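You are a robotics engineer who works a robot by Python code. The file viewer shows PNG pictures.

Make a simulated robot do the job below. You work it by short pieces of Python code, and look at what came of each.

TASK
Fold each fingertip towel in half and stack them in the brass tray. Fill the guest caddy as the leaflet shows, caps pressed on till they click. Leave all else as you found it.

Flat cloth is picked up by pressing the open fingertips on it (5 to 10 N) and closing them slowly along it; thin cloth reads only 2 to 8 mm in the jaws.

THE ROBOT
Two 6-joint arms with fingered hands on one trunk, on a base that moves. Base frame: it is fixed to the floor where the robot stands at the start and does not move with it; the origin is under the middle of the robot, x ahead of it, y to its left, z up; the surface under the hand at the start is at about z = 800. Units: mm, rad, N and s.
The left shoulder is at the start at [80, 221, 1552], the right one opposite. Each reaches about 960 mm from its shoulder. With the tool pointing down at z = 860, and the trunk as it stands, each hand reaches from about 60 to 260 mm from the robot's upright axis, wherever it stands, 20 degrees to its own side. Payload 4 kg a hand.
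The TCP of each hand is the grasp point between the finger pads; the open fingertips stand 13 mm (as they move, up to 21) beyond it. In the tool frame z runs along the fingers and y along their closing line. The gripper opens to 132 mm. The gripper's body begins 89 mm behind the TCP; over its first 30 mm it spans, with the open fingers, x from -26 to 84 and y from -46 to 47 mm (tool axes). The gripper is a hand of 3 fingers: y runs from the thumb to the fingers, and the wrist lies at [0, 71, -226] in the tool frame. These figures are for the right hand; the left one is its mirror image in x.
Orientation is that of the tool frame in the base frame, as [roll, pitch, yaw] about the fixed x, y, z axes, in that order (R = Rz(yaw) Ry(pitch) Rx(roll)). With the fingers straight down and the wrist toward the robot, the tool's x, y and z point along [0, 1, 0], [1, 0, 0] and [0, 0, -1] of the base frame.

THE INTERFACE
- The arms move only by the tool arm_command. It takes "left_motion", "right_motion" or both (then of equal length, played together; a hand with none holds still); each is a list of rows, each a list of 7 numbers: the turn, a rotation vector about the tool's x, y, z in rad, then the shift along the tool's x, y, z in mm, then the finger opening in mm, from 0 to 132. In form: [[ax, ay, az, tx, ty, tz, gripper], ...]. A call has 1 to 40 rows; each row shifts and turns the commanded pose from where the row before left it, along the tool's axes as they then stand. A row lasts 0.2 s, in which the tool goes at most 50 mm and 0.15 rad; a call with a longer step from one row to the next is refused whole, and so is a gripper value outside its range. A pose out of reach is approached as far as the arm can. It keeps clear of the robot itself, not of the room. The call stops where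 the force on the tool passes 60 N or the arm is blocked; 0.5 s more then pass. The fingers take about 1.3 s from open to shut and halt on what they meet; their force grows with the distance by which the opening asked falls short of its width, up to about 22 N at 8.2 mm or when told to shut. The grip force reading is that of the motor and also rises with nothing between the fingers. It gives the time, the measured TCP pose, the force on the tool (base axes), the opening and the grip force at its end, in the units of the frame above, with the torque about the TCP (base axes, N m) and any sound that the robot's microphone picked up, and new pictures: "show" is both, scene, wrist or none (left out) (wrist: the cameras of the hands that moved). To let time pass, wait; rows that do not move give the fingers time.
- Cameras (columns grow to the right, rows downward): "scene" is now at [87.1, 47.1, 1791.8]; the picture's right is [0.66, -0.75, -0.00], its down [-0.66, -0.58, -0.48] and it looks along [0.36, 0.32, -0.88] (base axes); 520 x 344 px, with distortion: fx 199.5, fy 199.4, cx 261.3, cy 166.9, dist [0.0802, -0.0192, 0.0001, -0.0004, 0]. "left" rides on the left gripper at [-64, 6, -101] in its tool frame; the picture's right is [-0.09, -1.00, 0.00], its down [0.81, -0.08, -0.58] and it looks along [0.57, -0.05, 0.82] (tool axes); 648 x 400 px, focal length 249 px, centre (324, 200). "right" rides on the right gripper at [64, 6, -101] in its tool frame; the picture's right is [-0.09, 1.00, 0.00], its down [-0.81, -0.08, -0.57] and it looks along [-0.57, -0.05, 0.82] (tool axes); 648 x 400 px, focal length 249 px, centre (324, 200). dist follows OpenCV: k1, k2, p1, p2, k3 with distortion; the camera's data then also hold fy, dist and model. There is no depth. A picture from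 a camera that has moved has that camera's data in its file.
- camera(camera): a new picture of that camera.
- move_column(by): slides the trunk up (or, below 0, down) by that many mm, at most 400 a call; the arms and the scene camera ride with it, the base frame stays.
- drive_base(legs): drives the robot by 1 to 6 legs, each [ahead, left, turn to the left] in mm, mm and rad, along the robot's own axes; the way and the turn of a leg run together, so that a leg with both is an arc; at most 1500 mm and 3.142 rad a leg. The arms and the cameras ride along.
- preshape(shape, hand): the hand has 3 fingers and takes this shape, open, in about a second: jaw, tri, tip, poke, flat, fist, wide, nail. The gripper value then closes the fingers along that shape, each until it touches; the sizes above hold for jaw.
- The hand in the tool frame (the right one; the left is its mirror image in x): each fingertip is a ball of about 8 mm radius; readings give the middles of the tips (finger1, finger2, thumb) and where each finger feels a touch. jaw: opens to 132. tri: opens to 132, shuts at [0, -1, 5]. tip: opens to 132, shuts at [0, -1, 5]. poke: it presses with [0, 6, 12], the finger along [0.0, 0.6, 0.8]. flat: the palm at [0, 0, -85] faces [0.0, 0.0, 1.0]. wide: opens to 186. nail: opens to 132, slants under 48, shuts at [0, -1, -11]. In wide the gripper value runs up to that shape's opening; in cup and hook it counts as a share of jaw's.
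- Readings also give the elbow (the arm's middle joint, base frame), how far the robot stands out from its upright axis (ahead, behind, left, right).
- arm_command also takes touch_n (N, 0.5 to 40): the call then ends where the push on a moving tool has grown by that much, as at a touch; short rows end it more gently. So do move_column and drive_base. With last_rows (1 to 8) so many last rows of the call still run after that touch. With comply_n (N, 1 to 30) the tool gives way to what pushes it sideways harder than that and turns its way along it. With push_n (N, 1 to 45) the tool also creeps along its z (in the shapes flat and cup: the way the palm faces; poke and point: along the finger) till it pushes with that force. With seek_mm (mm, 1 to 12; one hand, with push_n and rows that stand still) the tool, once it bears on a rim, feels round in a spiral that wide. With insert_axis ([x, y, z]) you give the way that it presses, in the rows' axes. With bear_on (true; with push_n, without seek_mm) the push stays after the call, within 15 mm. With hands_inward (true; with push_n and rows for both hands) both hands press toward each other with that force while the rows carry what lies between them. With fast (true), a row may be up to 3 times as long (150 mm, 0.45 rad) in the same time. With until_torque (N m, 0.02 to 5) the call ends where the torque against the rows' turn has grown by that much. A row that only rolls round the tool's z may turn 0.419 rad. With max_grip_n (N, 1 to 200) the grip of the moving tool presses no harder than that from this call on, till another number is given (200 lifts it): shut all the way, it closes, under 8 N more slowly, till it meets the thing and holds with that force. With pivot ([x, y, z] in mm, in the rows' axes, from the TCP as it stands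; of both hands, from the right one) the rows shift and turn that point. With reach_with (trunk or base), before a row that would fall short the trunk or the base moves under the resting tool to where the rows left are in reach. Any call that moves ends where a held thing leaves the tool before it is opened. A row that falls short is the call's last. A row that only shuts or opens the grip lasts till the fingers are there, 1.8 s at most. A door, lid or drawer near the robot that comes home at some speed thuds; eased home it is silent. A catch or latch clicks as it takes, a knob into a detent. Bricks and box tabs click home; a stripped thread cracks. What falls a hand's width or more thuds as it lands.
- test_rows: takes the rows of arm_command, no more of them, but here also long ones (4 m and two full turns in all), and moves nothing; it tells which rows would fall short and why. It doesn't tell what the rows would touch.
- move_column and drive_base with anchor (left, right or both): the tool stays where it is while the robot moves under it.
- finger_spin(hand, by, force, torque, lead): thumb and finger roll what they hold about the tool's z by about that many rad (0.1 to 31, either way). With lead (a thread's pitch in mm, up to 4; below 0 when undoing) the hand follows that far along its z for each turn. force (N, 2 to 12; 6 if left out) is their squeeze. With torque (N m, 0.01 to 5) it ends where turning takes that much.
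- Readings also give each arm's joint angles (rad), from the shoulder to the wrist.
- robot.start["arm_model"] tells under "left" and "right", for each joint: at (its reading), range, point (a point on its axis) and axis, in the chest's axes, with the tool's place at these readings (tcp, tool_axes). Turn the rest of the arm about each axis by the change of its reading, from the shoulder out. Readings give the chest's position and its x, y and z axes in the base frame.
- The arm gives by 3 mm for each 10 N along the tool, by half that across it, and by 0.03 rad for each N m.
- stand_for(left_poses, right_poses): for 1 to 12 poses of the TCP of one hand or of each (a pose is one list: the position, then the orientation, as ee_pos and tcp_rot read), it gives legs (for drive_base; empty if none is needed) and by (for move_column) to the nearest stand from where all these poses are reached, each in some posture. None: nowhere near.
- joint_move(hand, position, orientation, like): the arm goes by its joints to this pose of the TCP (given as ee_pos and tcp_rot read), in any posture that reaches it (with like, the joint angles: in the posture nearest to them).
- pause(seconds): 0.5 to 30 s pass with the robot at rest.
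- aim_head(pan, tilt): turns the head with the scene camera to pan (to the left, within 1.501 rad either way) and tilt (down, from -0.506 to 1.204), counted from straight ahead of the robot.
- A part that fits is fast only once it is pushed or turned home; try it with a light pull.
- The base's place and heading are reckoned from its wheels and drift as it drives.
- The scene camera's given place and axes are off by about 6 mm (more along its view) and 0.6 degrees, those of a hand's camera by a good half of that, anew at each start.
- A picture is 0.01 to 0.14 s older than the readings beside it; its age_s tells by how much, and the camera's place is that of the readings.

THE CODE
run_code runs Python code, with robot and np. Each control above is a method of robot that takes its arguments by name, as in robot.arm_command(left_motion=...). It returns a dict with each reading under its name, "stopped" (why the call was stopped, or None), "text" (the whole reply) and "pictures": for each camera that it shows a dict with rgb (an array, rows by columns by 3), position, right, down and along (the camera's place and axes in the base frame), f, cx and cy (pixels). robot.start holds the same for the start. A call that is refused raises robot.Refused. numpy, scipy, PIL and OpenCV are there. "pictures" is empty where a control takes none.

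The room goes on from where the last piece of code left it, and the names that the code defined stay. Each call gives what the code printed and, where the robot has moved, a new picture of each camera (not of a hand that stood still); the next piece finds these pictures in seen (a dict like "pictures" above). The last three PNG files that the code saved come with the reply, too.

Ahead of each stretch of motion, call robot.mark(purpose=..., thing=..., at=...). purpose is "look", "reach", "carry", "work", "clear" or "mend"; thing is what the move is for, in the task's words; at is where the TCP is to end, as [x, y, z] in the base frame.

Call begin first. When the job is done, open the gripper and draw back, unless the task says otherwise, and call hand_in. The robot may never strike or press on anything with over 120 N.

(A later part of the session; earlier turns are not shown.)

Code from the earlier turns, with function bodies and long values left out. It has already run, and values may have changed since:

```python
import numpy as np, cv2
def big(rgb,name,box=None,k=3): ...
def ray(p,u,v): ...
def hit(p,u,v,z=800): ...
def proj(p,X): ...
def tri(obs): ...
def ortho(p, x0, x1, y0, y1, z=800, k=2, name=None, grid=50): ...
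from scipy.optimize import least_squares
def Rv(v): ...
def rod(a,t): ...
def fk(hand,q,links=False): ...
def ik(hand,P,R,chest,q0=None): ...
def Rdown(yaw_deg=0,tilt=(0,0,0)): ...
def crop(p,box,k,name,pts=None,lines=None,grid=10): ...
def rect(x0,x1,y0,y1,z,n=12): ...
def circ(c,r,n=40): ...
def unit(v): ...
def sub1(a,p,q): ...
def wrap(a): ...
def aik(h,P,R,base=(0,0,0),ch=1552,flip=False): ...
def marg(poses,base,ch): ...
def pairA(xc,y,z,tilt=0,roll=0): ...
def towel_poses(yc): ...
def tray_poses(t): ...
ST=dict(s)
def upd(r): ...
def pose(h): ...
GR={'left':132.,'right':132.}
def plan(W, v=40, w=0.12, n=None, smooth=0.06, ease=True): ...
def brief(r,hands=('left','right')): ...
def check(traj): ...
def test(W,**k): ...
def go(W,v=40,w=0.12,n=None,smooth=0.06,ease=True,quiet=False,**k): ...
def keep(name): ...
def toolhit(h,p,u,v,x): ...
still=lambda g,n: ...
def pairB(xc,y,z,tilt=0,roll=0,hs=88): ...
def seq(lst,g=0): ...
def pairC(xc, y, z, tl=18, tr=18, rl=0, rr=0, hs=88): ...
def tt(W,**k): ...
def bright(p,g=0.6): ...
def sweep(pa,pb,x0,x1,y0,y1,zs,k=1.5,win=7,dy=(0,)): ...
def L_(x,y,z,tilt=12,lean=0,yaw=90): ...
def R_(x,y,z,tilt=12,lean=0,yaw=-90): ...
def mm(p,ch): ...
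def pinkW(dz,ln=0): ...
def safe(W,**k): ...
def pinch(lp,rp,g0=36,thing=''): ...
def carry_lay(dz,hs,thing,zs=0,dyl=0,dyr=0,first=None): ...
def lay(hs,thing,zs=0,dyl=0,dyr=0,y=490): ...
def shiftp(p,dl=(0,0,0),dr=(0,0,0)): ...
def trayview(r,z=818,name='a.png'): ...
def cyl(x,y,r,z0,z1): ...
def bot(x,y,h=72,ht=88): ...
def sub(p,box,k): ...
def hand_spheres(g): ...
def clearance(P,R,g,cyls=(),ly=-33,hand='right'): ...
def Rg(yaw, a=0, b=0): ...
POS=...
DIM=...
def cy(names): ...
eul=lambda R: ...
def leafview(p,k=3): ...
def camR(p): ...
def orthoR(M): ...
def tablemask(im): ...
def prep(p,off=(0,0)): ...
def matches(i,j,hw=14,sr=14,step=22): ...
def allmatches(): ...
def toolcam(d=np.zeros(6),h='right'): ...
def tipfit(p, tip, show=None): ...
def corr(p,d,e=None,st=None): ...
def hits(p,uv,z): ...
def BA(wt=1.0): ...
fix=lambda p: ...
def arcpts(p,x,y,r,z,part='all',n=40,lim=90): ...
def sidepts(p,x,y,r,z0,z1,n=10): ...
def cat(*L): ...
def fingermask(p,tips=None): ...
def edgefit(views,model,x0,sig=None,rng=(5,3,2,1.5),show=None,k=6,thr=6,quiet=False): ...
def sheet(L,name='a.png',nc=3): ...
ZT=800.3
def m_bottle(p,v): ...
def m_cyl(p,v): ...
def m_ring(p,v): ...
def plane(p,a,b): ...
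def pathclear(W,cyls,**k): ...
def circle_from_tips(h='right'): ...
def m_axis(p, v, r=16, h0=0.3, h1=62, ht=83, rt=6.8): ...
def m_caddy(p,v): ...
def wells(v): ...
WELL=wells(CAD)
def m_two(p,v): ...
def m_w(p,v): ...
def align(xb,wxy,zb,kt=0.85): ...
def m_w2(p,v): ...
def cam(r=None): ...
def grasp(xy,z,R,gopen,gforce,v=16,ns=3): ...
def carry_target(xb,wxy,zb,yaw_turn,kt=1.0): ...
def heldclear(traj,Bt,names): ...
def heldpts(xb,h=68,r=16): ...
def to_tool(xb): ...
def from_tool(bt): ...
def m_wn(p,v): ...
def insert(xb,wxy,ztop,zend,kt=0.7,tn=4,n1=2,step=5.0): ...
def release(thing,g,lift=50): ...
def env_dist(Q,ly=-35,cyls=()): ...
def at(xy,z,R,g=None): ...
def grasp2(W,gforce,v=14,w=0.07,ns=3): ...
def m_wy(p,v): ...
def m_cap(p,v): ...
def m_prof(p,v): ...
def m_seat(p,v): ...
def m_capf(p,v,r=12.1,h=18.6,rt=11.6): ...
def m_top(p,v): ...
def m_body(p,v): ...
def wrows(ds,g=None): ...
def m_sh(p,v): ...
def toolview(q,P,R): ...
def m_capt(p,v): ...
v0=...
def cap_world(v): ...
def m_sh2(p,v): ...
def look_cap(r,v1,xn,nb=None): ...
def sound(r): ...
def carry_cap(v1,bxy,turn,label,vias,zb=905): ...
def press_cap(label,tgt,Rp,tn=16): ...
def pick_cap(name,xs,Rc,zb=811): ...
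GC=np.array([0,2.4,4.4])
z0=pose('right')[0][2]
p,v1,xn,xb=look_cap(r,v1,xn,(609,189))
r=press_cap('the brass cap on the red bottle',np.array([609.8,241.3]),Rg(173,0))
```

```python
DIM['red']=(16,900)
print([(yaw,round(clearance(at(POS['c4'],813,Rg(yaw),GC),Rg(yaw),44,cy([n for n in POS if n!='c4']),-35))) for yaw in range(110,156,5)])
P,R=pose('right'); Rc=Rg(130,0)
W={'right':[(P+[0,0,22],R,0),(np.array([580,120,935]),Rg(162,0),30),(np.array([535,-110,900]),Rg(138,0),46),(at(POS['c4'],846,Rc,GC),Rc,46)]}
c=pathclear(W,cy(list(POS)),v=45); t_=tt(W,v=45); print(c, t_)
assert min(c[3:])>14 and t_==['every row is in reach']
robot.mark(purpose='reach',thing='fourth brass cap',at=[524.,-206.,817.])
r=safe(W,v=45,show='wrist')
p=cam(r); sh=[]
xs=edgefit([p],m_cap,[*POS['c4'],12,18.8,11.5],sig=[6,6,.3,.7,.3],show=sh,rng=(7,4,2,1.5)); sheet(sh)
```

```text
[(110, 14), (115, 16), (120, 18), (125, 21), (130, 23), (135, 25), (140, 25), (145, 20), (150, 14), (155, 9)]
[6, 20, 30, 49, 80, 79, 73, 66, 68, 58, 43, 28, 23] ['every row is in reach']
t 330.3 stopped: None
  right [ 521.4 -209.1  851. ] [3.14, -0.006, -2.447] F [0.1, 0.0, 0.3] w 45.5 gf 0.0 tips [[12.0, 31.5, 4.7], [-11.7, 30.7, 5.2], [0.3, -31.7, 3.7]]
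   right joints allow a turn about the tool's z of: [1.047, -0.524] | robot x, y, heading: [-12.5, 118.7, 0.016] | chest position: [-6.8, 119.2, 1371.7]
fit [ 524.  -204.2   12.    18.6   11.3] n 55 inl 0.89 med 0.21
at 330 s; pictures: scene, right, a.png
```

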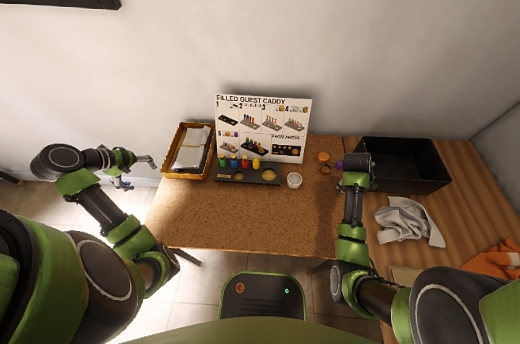

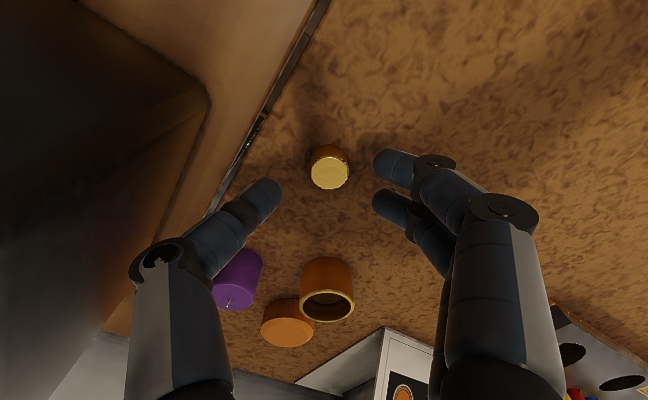

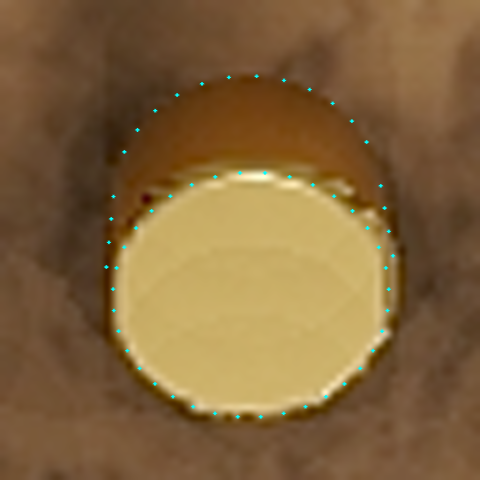

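```python
pC4=p; POS['c4']=tuple(xs[:2]); Rc=pose('right')[1]
W={'right':[(at(xs[:2],830,Rc,GC),Rc,43),(at(xs[:2],813,Rc,GC),Rc,40)]}
c=pathclear(W,cy([n for n in POS if n!='c4']),v=12,w=0.07); print(c); assert min(c)>7
r=safe(W,v=12,w=0.07,show='wrist')
p=cam(r); P,R=pose('right'); sh=[]
xs=edgefit([p],m_cap,[*xs[:2],12.1,18.7,11.4],sig=[3,3,.1,.7,.1],show=sh,rng=(6,3,2,1.5)); o=R.T@(np.array([*xs[:2],812])-P); print(o)
assert abs(o[0])<2.8 and abs(o[1]-2.4)<3.5 and 'right_touch' not in r['text']
r=upd(robot.arm_command(right_motion=still(0,4),max_grip_n=15,show='wrist')); GR['right']=0; brief(r,['right']); print(circle_from_tips())
assert '-' not in [a for a in ST['right_touch'] if isinstance(a,str)] and 'right_touch' in r['text'] and 14<ST['right_width']<20
p=cam(r); P,R=pose('right'); pgc=p
v1=edgefit([toolview(p,P,R)],m_capt,[-0.5,2,P[2]-4-ZT,0,0,*v0[5:]],sig=[1,1.5,1,.04,.02,.01,.01,.01],show=sh,thr=3,rng=(6,4,3,2,1.5,1),quiet=True); print(v1,cap_world(v1)); sheet(sh,'g.png')
POS.pop('c4')
r=carry_cap(v1,(608.8,189.3),42,'brass cap for the yellow bottle',[(535,-145,890),(580,40,928)],zb=906)
p,v1,xn,xb=look_cap(r,v1,[608.8,189.3,892])
```

```text
[21, 23, 24, 24, 24]
t 331.7 stopped: None
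  right [ 525.3 -204.4  815.2] [-3.141, -0.008, -2.447] F [0.2, 0.6, 0.1] w 39.2 gf 0.0 tips [[11.8, 28.0, 6.1], [-11.6, 28.7, 6.0], [0.5, -29.8, 4.9]]
   right joints allow a turn about the tool's z of: [1.222, -0.524] | robot x, y, heading: [-12.5, 118.7, 0.016] | chest position: [-6.8, 119.1, 1371.7]
fit [ 524.8 -202.6   12.1   18.3   11.3] n 56 inl 0.86 med 0.28
[-0.734  1.693  3.193]
t 333.3 stopped: None
  right [ 525.4 -204.4  815.3] [-3.141, -0.006, -2.447] F [-0.3, 0.8, -0.4] w 14.8 gf 10.7 tips [[11.8, 14.7, 5.3], [-11.4, 18.1, 6.0], [-0.4, -15.8, 3.2]]
   left_mean force: [-0.23, 0.16, 0.17] | right_mean force: [0.22, 0.05, -0.05] | right_touch: [[7.2, 10.7, 4.7], [-9.4, 12.8, 5.5], [-2.0, -10.2, 2.8]] | right joints allow a turn about the tool's z of: [1.222, -0.524] | robot x, y, heading: [-12.5, 118.7, 0.016] | chest position: [-6.7, 119.1, 1371.6]
(array([-1.842,  2.467]), np.float64(10.323598536886536))
[ 2.17   3.263 13.586 -0.136  0.005 11.261 20.18  11.547] [ 526.337 -201.785  797.824   -0.112   -0.079]
[27, 39, 66, 62, 70, 65, 73, 81, 90, 57, 35, 23, 19] [66, 74, 64, 63, 72, 58, 62, 70, 83, 58, 28, 13, 8]
t 336.5 stopped: None
  right [610.1 186.9 926.1] [-3.14, -0.002, -1.709] F [0.0, -0.4, -0.2] w 15.9 gf 10.4 tips [[12.2, 13.8, 5.2], [-12.2, 16.5, 5.2], [0.2, -17.0, 3.7]]
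   right_touch: [[7.0, 9.7, 3.5], [-8.7, 12.0, 3.9], [-0.5, -9.6, 2.6]] | right joints allow a turn about the tool's z of: [1.222, -0.524] | robot x, y, heading: [-12.5, 118.7, 0.016] | chest position: [-5.7, 119.5, 1369.4]
bottle [608.645 189.284 892.141  -0.016   0.006]
cap [ 2.127  2.2   12.725 -0.114  0.006] [609.72  189.399 909.453  -0.023  -0.114]
neck minus cap [ -1.075  -0.116 -17.312]
at 336 s; pictures: scene, right, g.png, a.png
```

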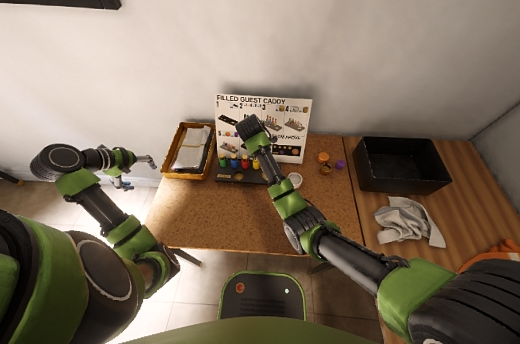

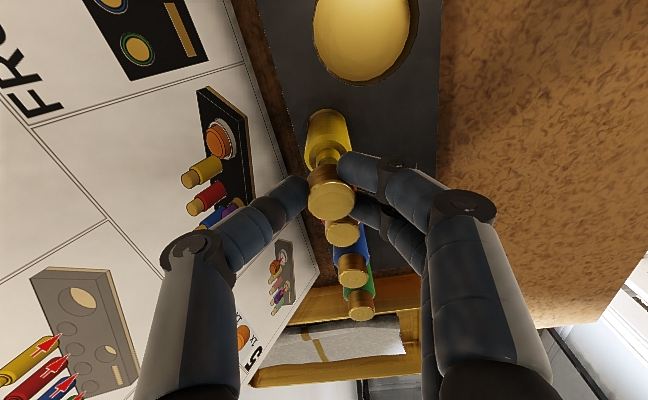

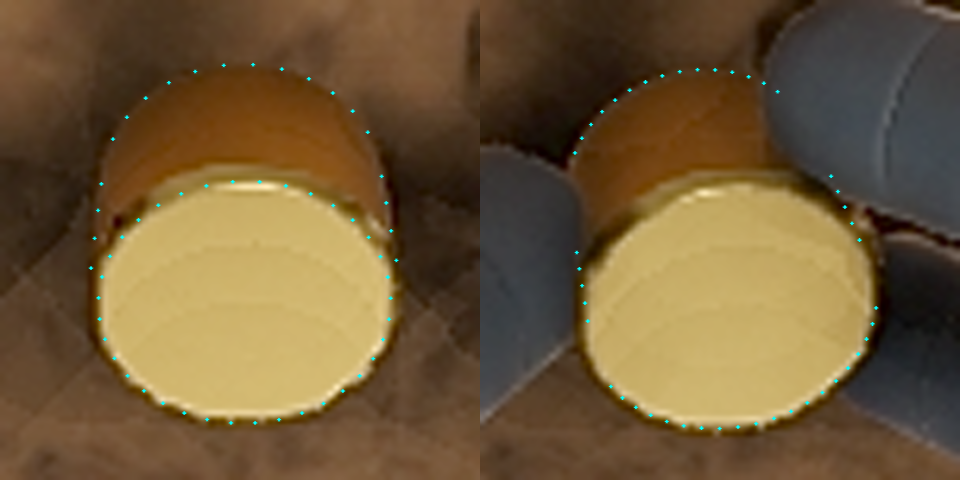

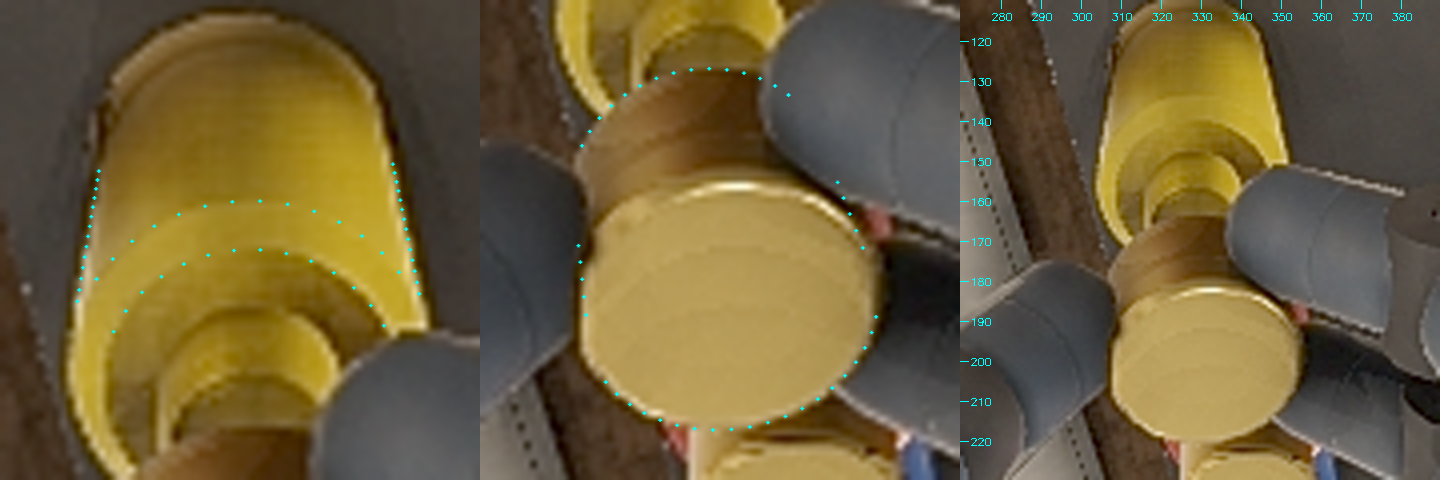

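```python
robot.mark(purpose='work',thing='brass cap on the yellow bottle',at=[612.,187.,896.])
P1,R1=align(xb,xn[:2]+[-0.7,0],xn[2]+4,0.9)
r=go({'right':[(P1,R1,0)]},n=3,ease=False,show='wrist')
p,v1,xn,xb=look_cap(r,v1,xn)
```

```text
t 337.5 stopped: None
  right [608.  187.3 911.7] [3.04, 0.006, -1.707] F [-0.6, -0.1, -0.2] w 15.9 gf 10.7 tips [[12.2, 13.8, 5.2], [-12.2, 16.3, 6.7], [0.2, -17.0, 3.7]]
   right_touch: [[7.5, 10.2, 3.6], [-8.6, 12.1, 4.4], [-1.6, -11.0, 2.3]] | right joints allow a turn about the tool's z of: [1.396, -0.524] | robot x, y, heading: [-12.5, 118.7, 0.016] | chest position: [-5.3, 119.6, 1369.3]
bottle [609.135 189.648 892.011   0.01    0.004]
cap [ 2.272  1.731 12.659 -0.128  0.002] [606.6   190.262 895.257   0.     -0.027]
neck minus cap [ 2.535 -0.614 -3.246]
at 337 s; pictures: scene, right, a.png
```

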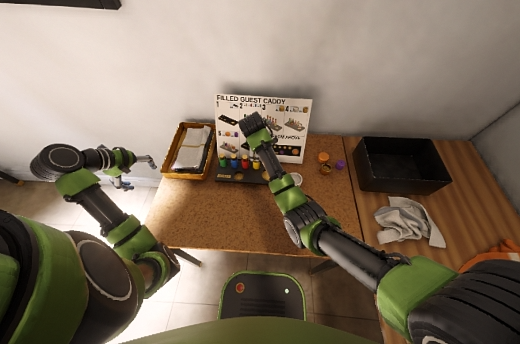

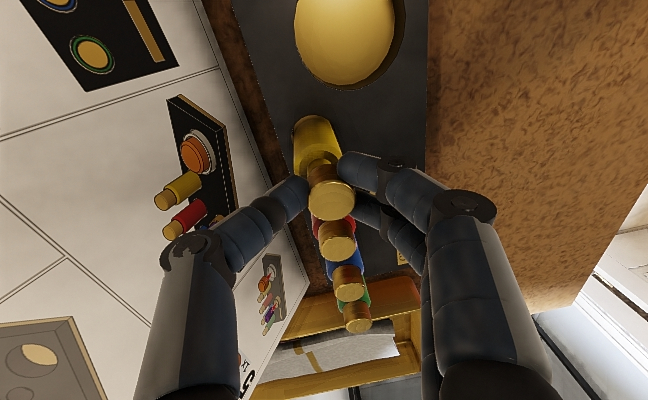

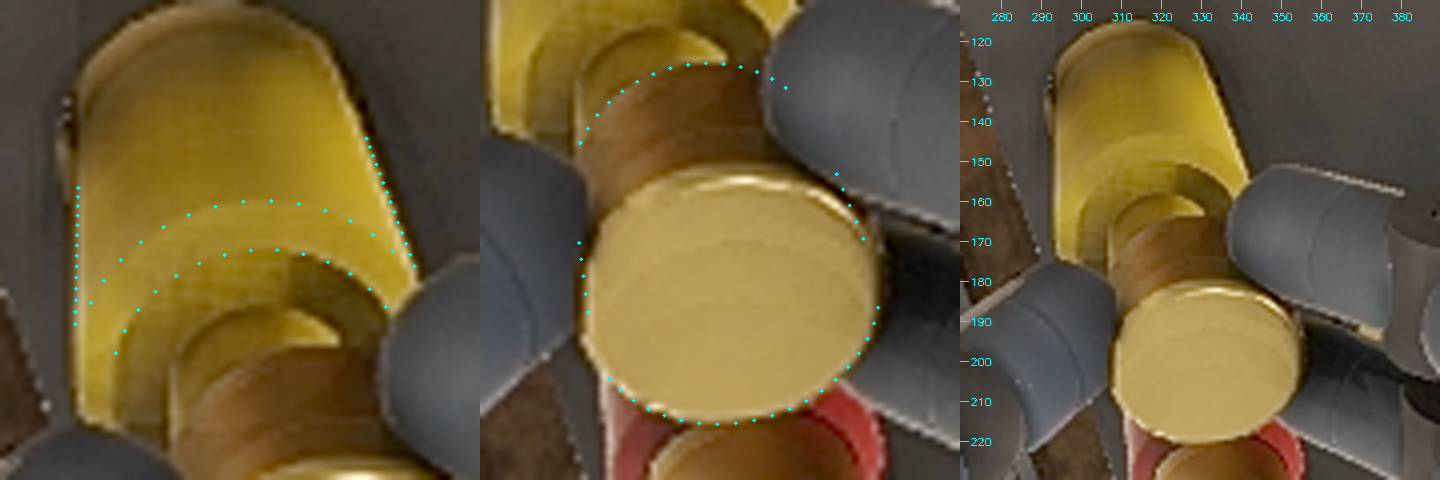

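```python
r=upd(robot.arm_command(right_motion=wrows([[1.9,-0.5,-1.5]]),show='wrist'))
p,v1,xn,xb=look_cap(r,v1,xn); d=(xn[:2]-xb[:2])-[0.4,0]
assert np.linalg.norm(d)<2.0
z0=pose('right')[0][2]
r=upd(robot.arm_command(right_motion=wrows([[d[0],d[1],-1]]+[[0,0,-2.5]]*8),touch_n=4,show='wrist')); brief(r,['right'])
print('down',z0-pose('right')[0][2]); p,v1,xn,xb=look_cap(r,v1,xn)
```

```text
bottle [608.096 187.939 892.129  -0.003   0.001]
cap [ 2.321  2.047 12.788 -0.117  0.027] [607.813 187.659 892.661  -0.023  -0.012]
neck minus cap [ 0.282  0.28  -0.532]
t 339.6 stopped: stopped in row 6 (right hand): the force on the tool changed by as much as was asked; the commanded pose now lies on the row's line, as far along as the tool got
  right [610.  185.7 905.5] [3.04, 0.006, -1.709] F [-0.5, -0.4, 1.2] w 15.7 gf 13.9 tips [[11.8, 13.0, 4.4], [-12.3, 17.3, 4.8], [0.2, -16.1, 3.1]]
   right_touch: [[6.8, 10.0, 4.2], [-9.6, 11.4, 4.4], [-1.7, -8.9, 3.0]] | right joints allow a turn about the tool's z of: [1.745, -0.349] | robot x, y, heading: [-12.5, 118.7, 0.016] | chest position: [-5.4, 119.7, 1369.3] | stopped in row 6 (right hand): the force on the tool changed by as much as was asked; the commanded pose now lies on the row's line, as far along as the tool got
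down 3.7000000000000455
bottle [609.746 188.18  895.458  -0.003   0.016]
cap [ 2.265  2.16  11.931 -0.117  0.028] [607.984 188.428 889.829  -0.024  -0.012]
neck minus cap [ 1.762 -0.248  5.629]
at 340 s; pictures: scene, right, a.png
```

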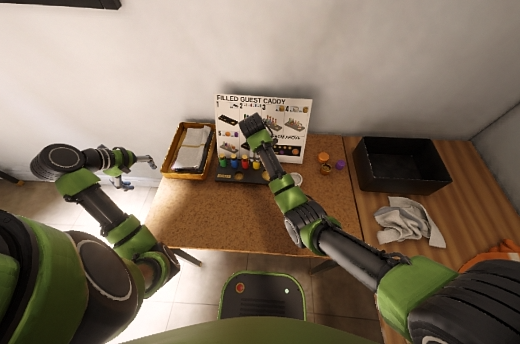

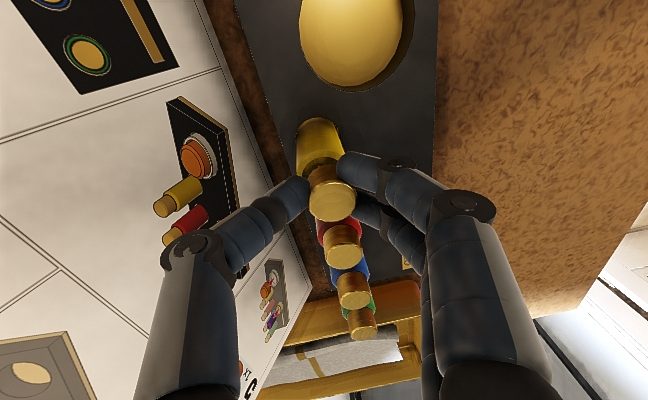

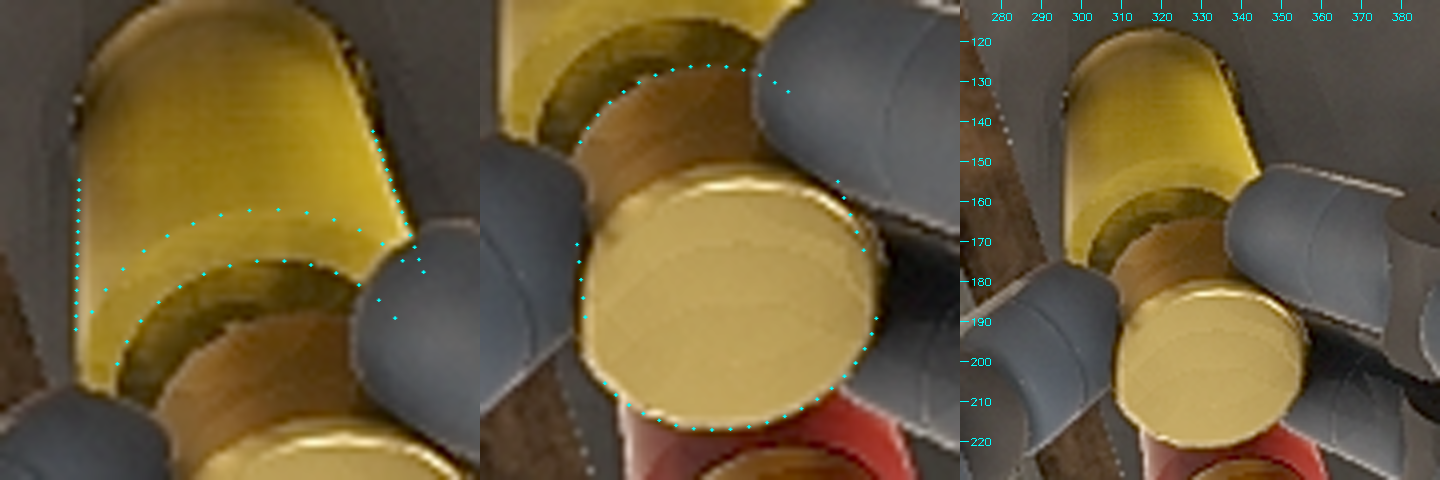

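```python
sh=[]
for z in (891.5,892.5):
    xn=edgefit([p],m_sh2,[609.5,189.5,z,0,0],sig=[4,4,.05,.01,.01],show=sh,thr=2,rng=(4,3,2,1.5),quiet=True); print(xn,xn[:3]-xb[:3])
sheet(sh)
```

```text
[609.793 190.192 891.502  -0.043   0.019] [1.809 1.764 1.674]
[609.855 189.7   892.502  -0.029   0.019] [1.871 1.272 2.673]
at 340 s; pictures: a.png
```

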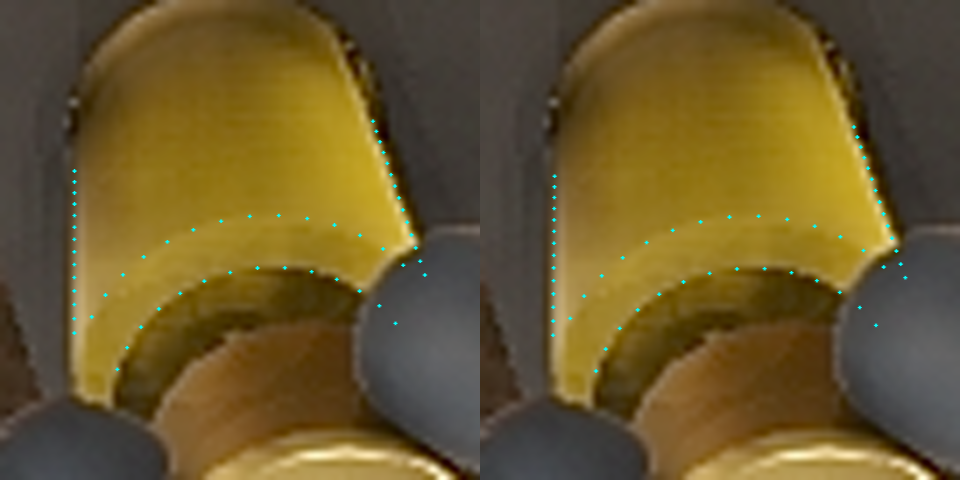

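```python
r=upd(robot.arm_command(right_motion=wrows([[0,0,2.5],[1.5,0.2,0]]),show='wrist')); brief(r,['right'])
p,v1,xn,xb=look_cap(r,v1,np.array([608.5,188.5,892]))
```

```text
t 340.4 stopped: None
  right [611.9 186.1 908. ] [3.04, 0.006, -1.709] F [0.4, -0.1, -0.1] w 14.9 gf 11.1 tips [[11.8, 13.0, 4.4], [-12.3, 17.3, 4.8], [0.6, -16.7, 4.6]]
   right_touch: [[7.1, 8.9, 4.0], [-8.8, 12.7, 3.3], [-0.3, -11.1, 3.4]] | right joints allow a turn about the tool's z of: [1.745, -0.349] | robot x, y, heading: [-12.5, 118.7, 0.016] | chest position: [-5.5, 119.7, 1369.3]
bottle [610.037 189.058 892.185  -0.007   0.004]
cap [ 2.305  1.537 12.333 -0.103  0.022] [610.353 188.869 891.862  -0.016   0.001]
neck minus cap [-0.317  0.189  0.323]
at 340 s; pictures: scene, right, a.png
```

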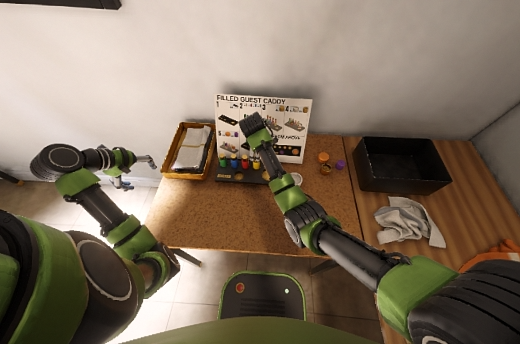

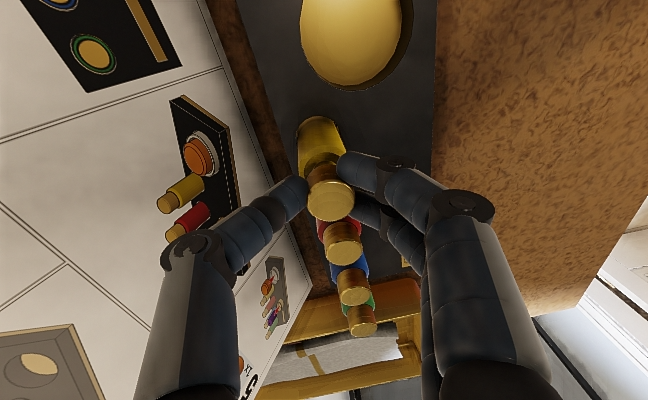

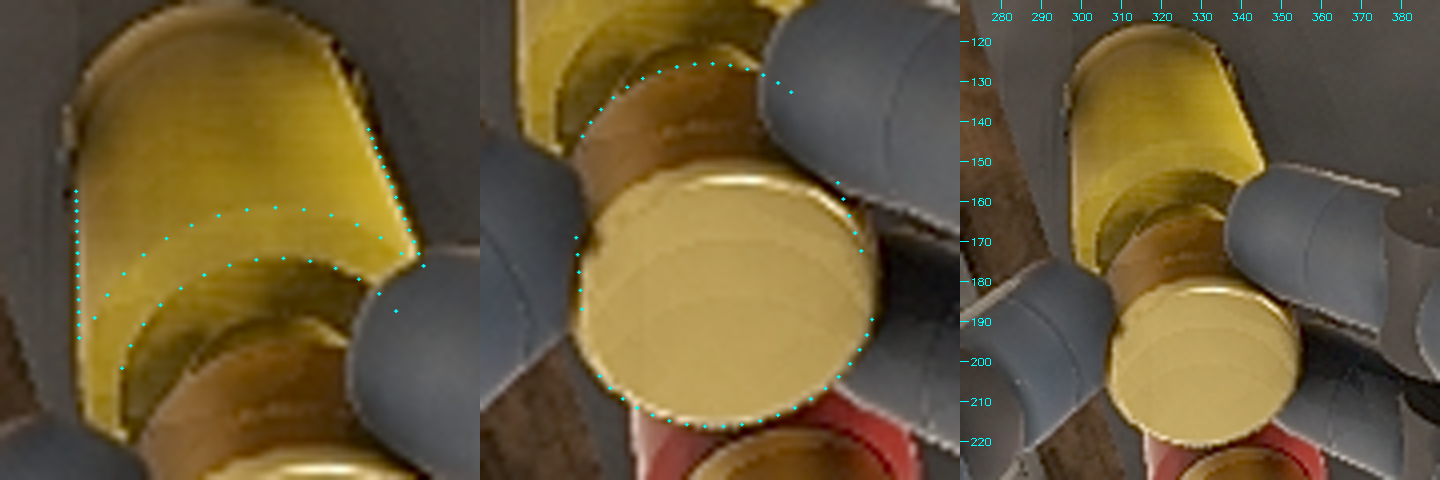

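```python
z0=pose('right')[0][2]
r=upd(robot.arm_command(right_motion=wrows([[0.5,0.3,-1]]+[[0,0,-2.5]]*7),touch_n=4,show='wrist')); brief(r,['right'])
print('down',z0-pose('right')[0][2]); p,v1,xn,xb=look_cap(r,v1,np.array([610,189,892.]))
```

```text
t 342.5 stopped: stopped in row 8 (right hand): the force on the tool changed by as much as was asked; the commanded pose now lies on the row's line, as far along as the tool got
  right [611.8 186.  894.8] [3.04, 0.006, -1.709] F [0.3, -0.5, 0.6] w 14.2 gf 13.6 tips [[11.8, 13.0, 4.4], [-12.3, 17.3, 4.8], [0.0, -15.5, 4.1]]
   right_touch: [[6.7, 9.8, 3.8], [-10.2, 11.6, 4.2], [-2.3, -10.4, 2.4]] | right joints allow a turn about the tool's z of: [1.571, -0.349] | robot x, y, heading: [-12.5, 118.7, 0.016] | chest position: [-5.4, 119.7, 1369.3] | stopped in row 8 (right hand): the force on the tool changed by as much as was asked; the commanded pose now lies on the row's line, as far along as the tool got
down 13.200000000000045
bottle [609.44  188.779 891.937   0.007   0.004]
cap [ 0.521  1.738  9.899 -0.124  0.08 ] [609.94  186.477 881.133  -0.076  -0.013]
neck minus cap [-0.5    2.303 10.804]
at 342 s; pictures: scene, right, a.png
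```

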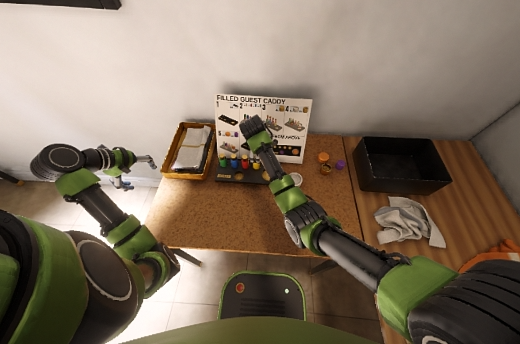

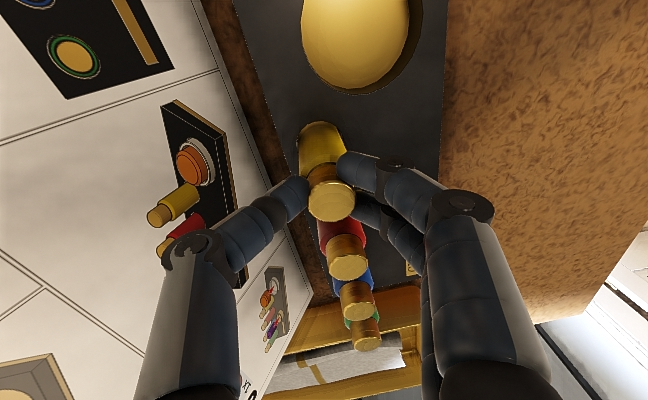

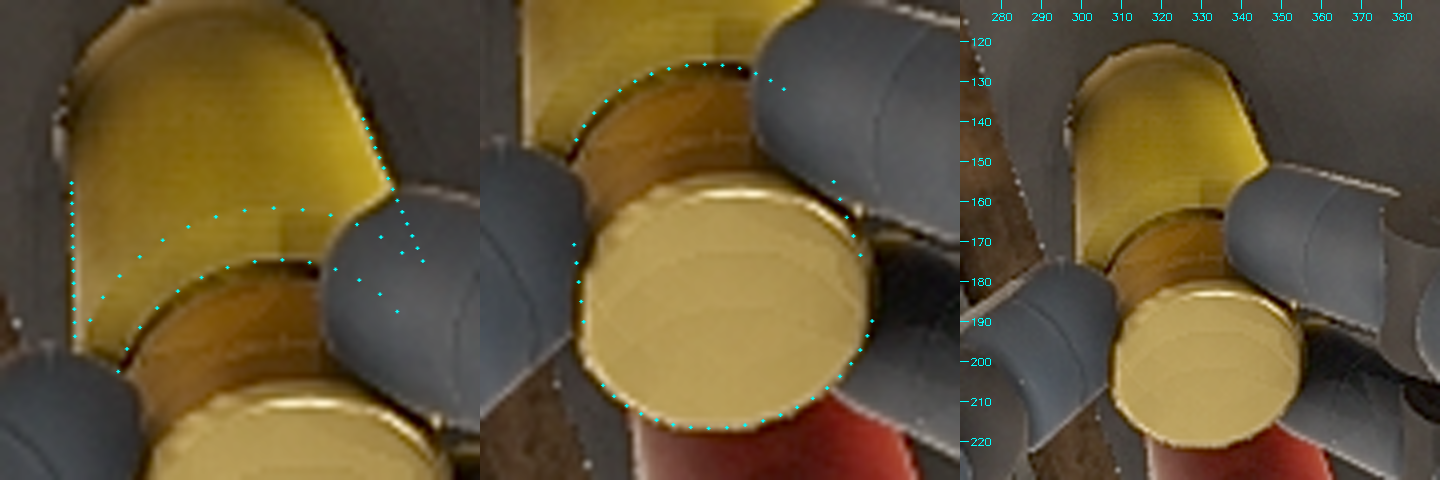

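```python
r=press_cap('the brass cap on the yellow bottle',np.array([609.4,189.0]),Rg(170,0))
```

```text
bottle [609.309 189.031 893.143  -0.001  -0.001] shift [-0.928 -0.61 ] z 920.0 w 0.0
t 348.7 stopped: stopped in row 8 (right hand): the force on the tool changed by as much as was asked; the commanded pose now lies on the row's line, as far along as the tool got
  right [611.5 187.7 910.7] [-3.14, 0.001, -1.745] F [-0.7, -0.5, 4.0] w 0.0 gf 15.0 tips [[12.2, 2.5, 4.0], [-11.7, 2.2, 4.0], [0.5, -3.2, 2.2]]
   right joints allow a turn about the tool's z of: [1.396, -0.524] | robot x, y, heading: [-12.5, 118.7, 0.016] | chest position: [-5.4, 119.9, 1369.1] | heard: snap | stopped in row 8 (right hand): the force on the tool changed by as much as was asked; the commanded pose now lies on the row's line, as far along as the tool got
['heard: snap']
at 349 s; pictures: scene, right, a.png
```

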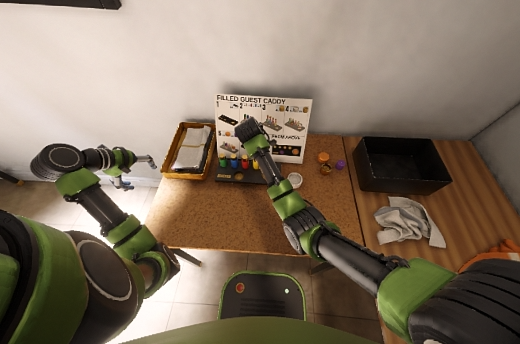

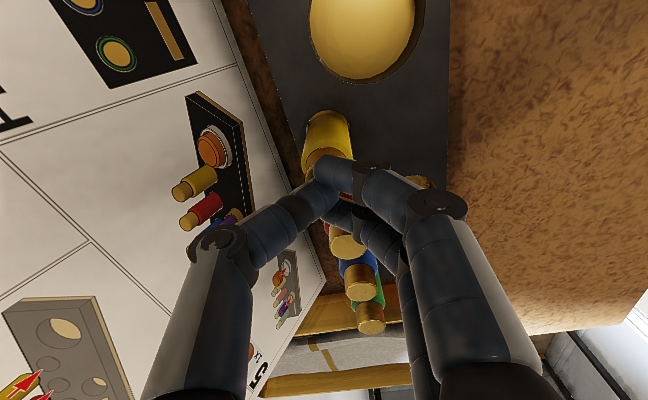

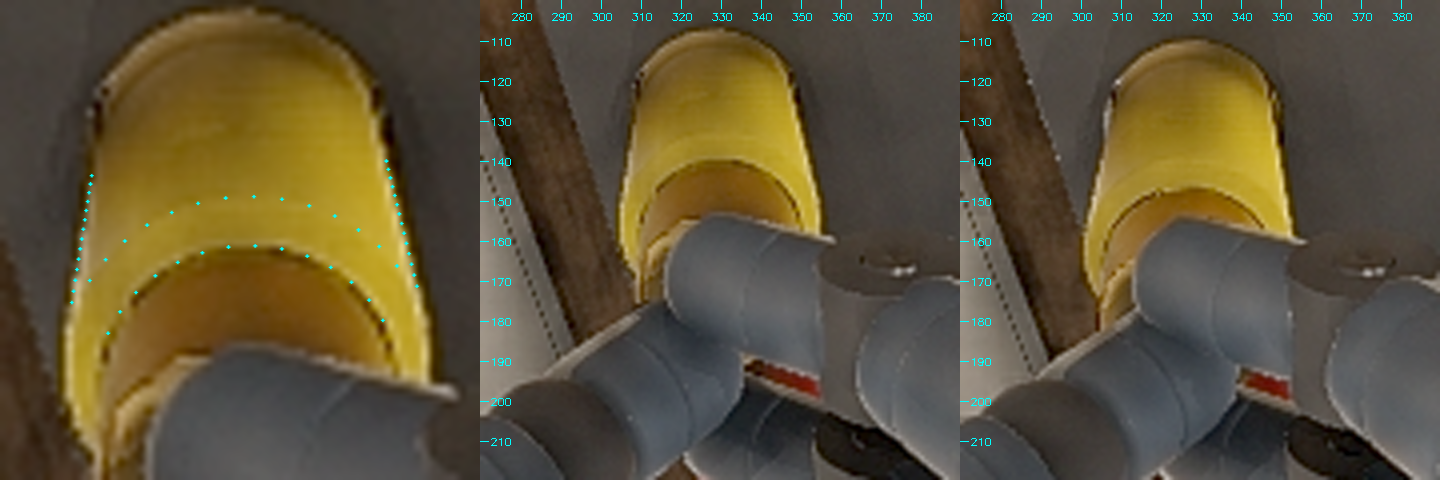

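```python
DIM['yellow']=(16,900); POS['yellow']=(609.4,189.); GD=np.array([0,1.0,4.4])
P,R=pose('right'); Rd=Rg(163,0)
W={'right':[(P+[0,-2,20],R,0),(np.array([580,95,920]),Rg(167,0),50),(at(POS['dish'],862,Rd,GD),Rd,90)]}
c=pathclear(W,cy(list(POS)),v=30); t_=tt(W,v=30); print(c, t_)
assert min(c[3:])>14 and t_==['every row is in reach']
robot.mark(purpose='reach',thing='white dish',at=[552.,10.,831.])
r=safe(W,v=30,show='wrist')
p=cam(r); sh=[]
xs=edgefit([p],m_ring,[*POS['dish'],34.2,30.5,28.8],sig=[6,6,1,1,1],show=sh,rng=(7,4,2,1.5),thr=3); sheet(sh)
```

```text
[4, 15, 19, 40, 66, 71, 53, 38, 29, 27] ['every row is in reach']
t 351.3 stopped: None
  right [551.7  11.6 864.8] [3.137, -0.003, -1.871] F [0.4, 0.5, 0.0] w 92.2 gf 0.0 tips [[12.0, 53.2, 4.8], [-12.2, 52.8, 6.3], [-0.1, -53.8, 5.3]]
   right joints allow a turn about the tool's z of: [1.222, -0.349] | robot x, y, heading: [-12.5, 118.7, 0.016] | chest position: [-5.9, 119.1, 1369.3]
fit [551.5   9.7  33.9  30.7  28.7] n 98 inl 0.9 med 0.26
at 351 s; pictures: scene, right, a.png
```

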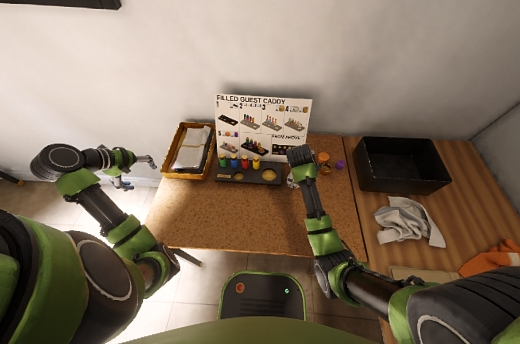

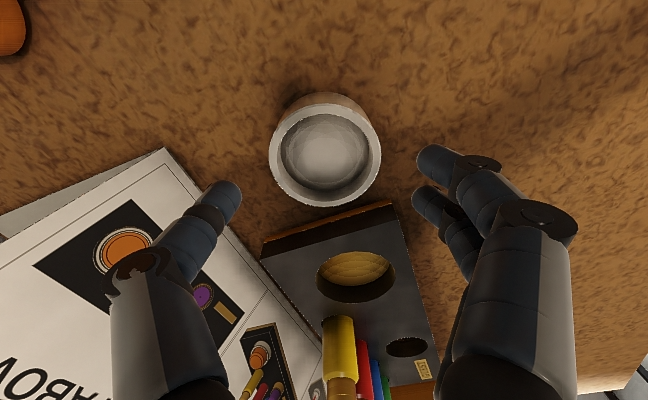

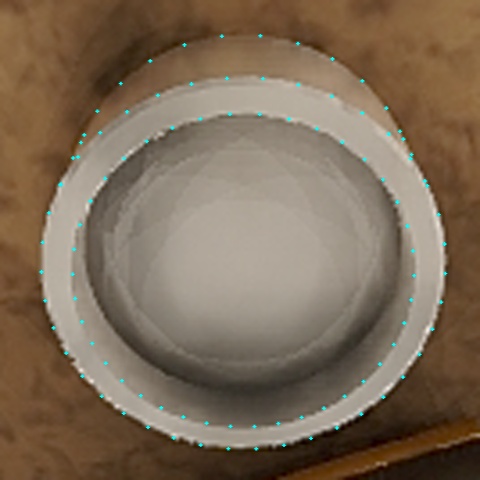

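```python
pD=p; POS['dish']=tuple(xs[:2]); GD=np.array([0,1.0,5.2]); Rd=pose('right')[1]
W={'right':[(at(xs[:2],845,Rd,GD),Rd,88),(at(xs[:2],826.3,Rd,GD),Rd,84)]}
c=pathclear(W,cy(list(POS)),v=12,w=0.07); print(c); assert min(c)>5
r=grasp2(W,13,v=12)
def m_ringf(p,v,r=34.0,h=30.7,ri=28.7):
    Rb=Rv([v[3],v[4],0]); q=dict(p); q['position']=Rb.T@(p['position']-v[:3])
    P,T=cat(arcpts(q,0,0,r,0.3,'near',30,50),arcpts(q,0,0,r,h,'all',48),arcpts(q,0,0,ri,h,'all',48))
    return P@Rb.T+v[:3],T@Rb.T
p=cam(r); sh=[]; P,R=pose('right'); cc=circle_from_tips()[0]; c0=P+R@[0,cc[1],5]
xg=edgefit([p],m_ringf,[c0[0],c0[1],ZT,0,0],sig=[3,3,1.5,.05,.05],rng=(8,5,3,2,1.5),thr=3,show=sh); print(xg,c0,P); sheet(sh)
```

```text
[23, 17, 10, 8, 8]
t 354.9 stopped: None
  right [552.    7.3 833.5] [3.137, -0.003, -1.871] F [-0.1, -0.8, 0.0] w 60.0 gf 13.1 tips [[12.2, 37.8, 4.6], [-12.3, 39.0, 5.7], [-0.2, -38.9, 4.0]]
   left_mean force: [0.04, 0.21, 0.0] | right_mean force: [0.29, -0.05, 0.08] | right_touch: [[9.8, 32.4, 4.9], [-9.7, 34.4, 4.9], [-0.2, -33.0, 4.3]] | right joints allow a turn about the tool's z of: [1.396, -0.349] | robot x, y, heading: [-12.5, 118.7, 0.016] | chest position: [-5.0, 119.1, 1371.2]
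circle (array([-1.895,  0.726]), np.float64(31.66265872927557))
fit [550.9   8.4 801.   -0.   -0. ] n 109 inl 0.65 med 0.48
[550.879   8.425 801.003  -0.     -0.002] [551.28    7.507 828.503] [552.    7.3 833.5]
at 355 s; pictures: scene, right, a.png
```

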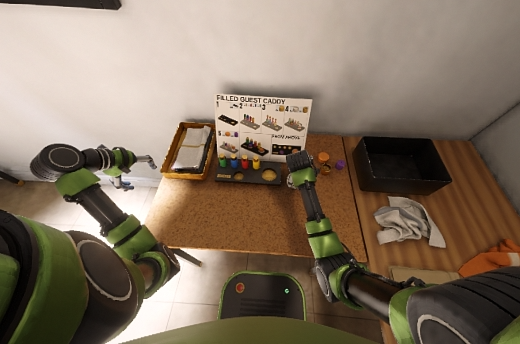

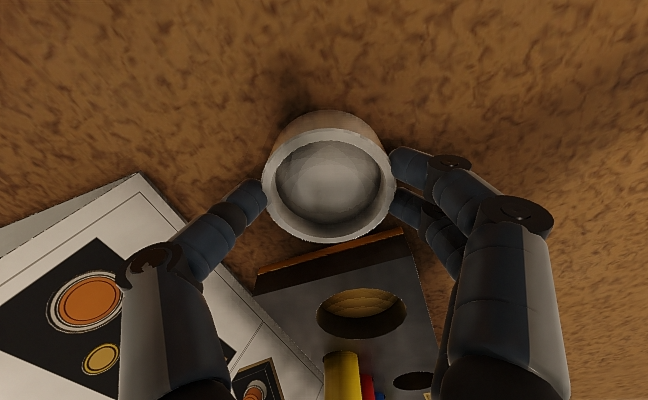

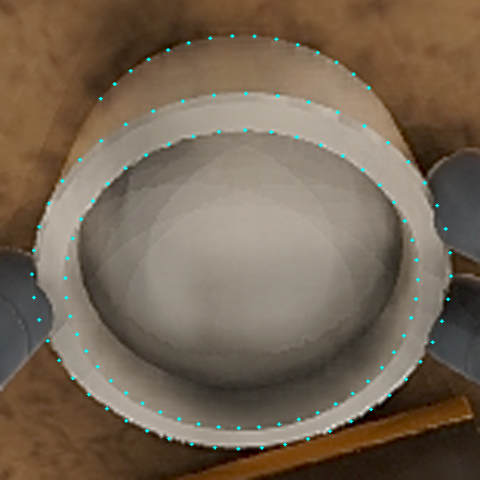

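```python
POS.pop('dish'); xg[3:]=0; bt=to_tool(xg); P,R=pose('right')
P1,R1=carry_target(xg,(569.8,127.3),843,0)
W={'right':[(P+[1,4,38],R,0),(P+[8,45,54],R,0),(P1+[-3,-18,9],R1,0),(P1,R1,0)]}
rows,traj=plan(W,v=24)
print([round(clearance(P_,R_,64,cy(list(POS)),-30)) for P_,R_,g in traj['right']],[((P_+R_@bt[0])[1:]).round().tolist() for P_,R_,g in traj['right']])
robot.mark(purpose='carry',thing='white dish',at=[571.,126.,842.])
r=safe(W,v=24,show='wrist')
p=cam(r); sh=[]; print(from_tool(bt))
xb=edgefit([p],m_ringf,from_tool(bt),sig=[3,3,1,.05,.05],show=sh,thr=3,rng=(5,3,2,1.5)); print(xb)
xw=edgefit([p],lambda p,v:arcpts(p,v[0],v[1],35.2,v[2],'near',50,55),[569.8,127.3,828.2],sig=[5,5,.3],show=sh,thr=3,rng=(6,4,2,1.5)); print(xw)
sheet(sh); crop(bright(p),(240,70,420,260),5,'b.png')
```

```text
[63, 71, 79, 80, 79, 76, 71, 56, 51] [[9.0, 807.0], [11.0, 824.0], [20.0, 841.0], [40.0, 850.0], [62.0, 854.0], [84.0, 853.0], [107.0, 851.0], [122.0, 845.0], [127.0, 843.0]]
t 357.2 stopped: None
  right [569.6 125.5 875.6] [3.137, -0.003, -1.871] F [0.6, 0.1, -1.2] w 60.0 gf 13.0 tips [[12.2, 37.8, 4.6], [-12.3, 39.0, 5.7], [-0.2, -38.9, 4.0]]
   right_touch: [[8.3, 32.4, 4.8], [-9.9, 33.6, 4.5], [-0.3, -33.3, 3.9]] | right joints allow a turn about the tool's z of: [1.047, -0.524] | robot x, y, heading: [-12.5, 118.7, 0.016] | chest position: [-4.8, 119.6, 1371.2]
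[568.479 126.625 843.103  -0.     -0.   ]
fit [568.5 126.5 843.4  -0.   -0. ] n 106 inl 0.87 med 0.33
[568.515 126.493 843.404  -0.005  -0.   ]
fit [570.2 131.2 828.3] n 25 inl 0.76 med 0.35
[570.163 131.156 828.285]
at 357 s; pictures: scene, right, a.png, b.png
```

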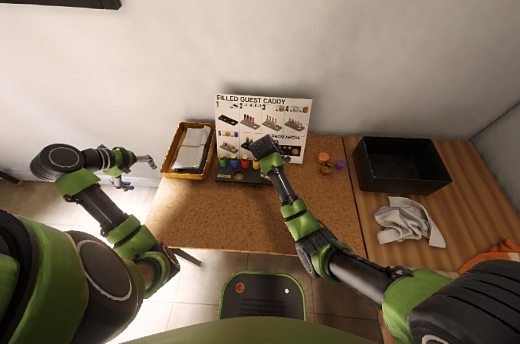

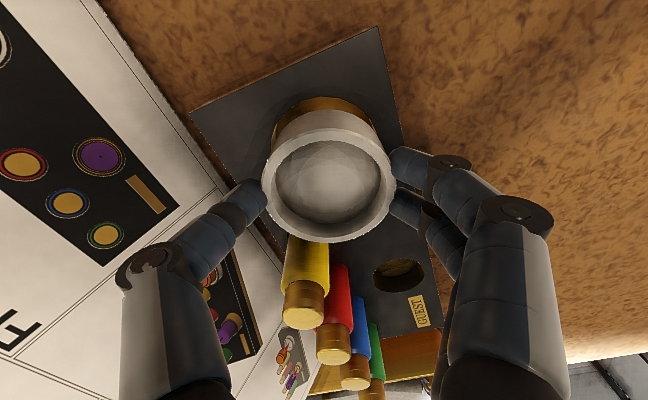

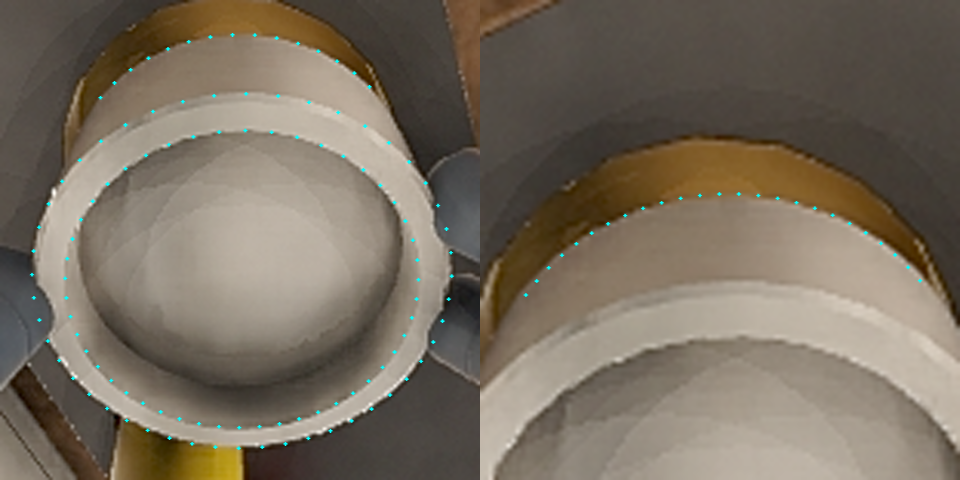

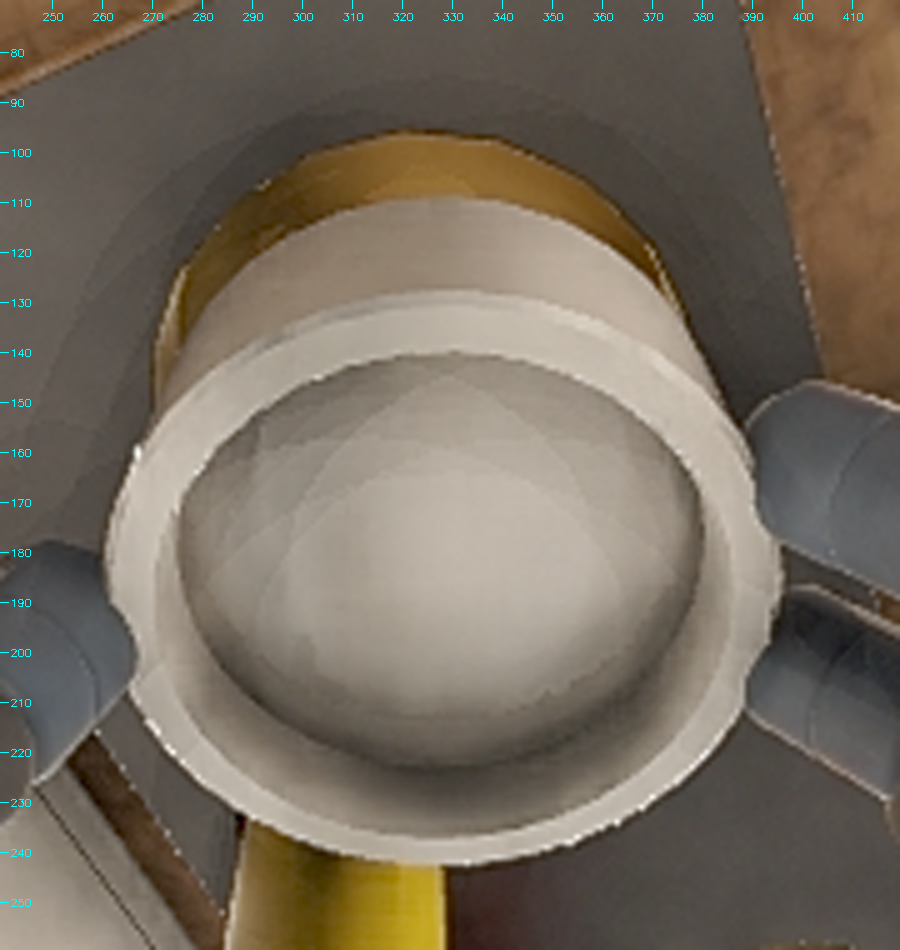

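```python
def well_from_px(p,px,r_,z=828.2,x0=None):
    Q=np.array([hit(p,u,v,z)[:2] for u,v in px]); s=least_squares(lambda c:np.linalg.norm(Q-c,axis=1)-r_,x0); print('px fit',s.x,s.fun.round(2)); return s.x
c=well_from_px(p,[(325,95.7),(291,107.5),(275.5,126),(270.5,142),(355,104),(371,120)],35.2,x0=[569,127])
sh=[]
xw=edgefit([p],lambda p,v:arcpts(p,v[0],v[1],v[3],v[2],'near',70,68),[*c,828.2,35.2],sig=[5,5,.3,.2],show=sh,thr=3,rng=(2,1.5,1)); print(xw)
xcw=edgefit([p],lambda p,v:arcpts(p,v[0],v[1],24.15,v[2],'all',40),[551.5,266.5,828.2],sig=[5,5,.3],show=sh,thr=3,rng=(4,3,2,1.5)); print(xcw, np.array(WELL['cup'])-WELL['dish'])
sheet(sh)
```

```text
px fit [568.947 124.251] [ 0.1  -0.17 -0.09  0.15  0.14 -0.12]
fit [569.5 124.2 828.2  35.1] n 35 inl 0.89 med 0.21
[569.524 124.242 828.167  35.129]
fit [552.2 264.6 827.9] n 40 inl 0.8 med 0.26
[552.211 264.593 827.949] [-18.007 140.303]
at 357 s; pictures: a.png
```

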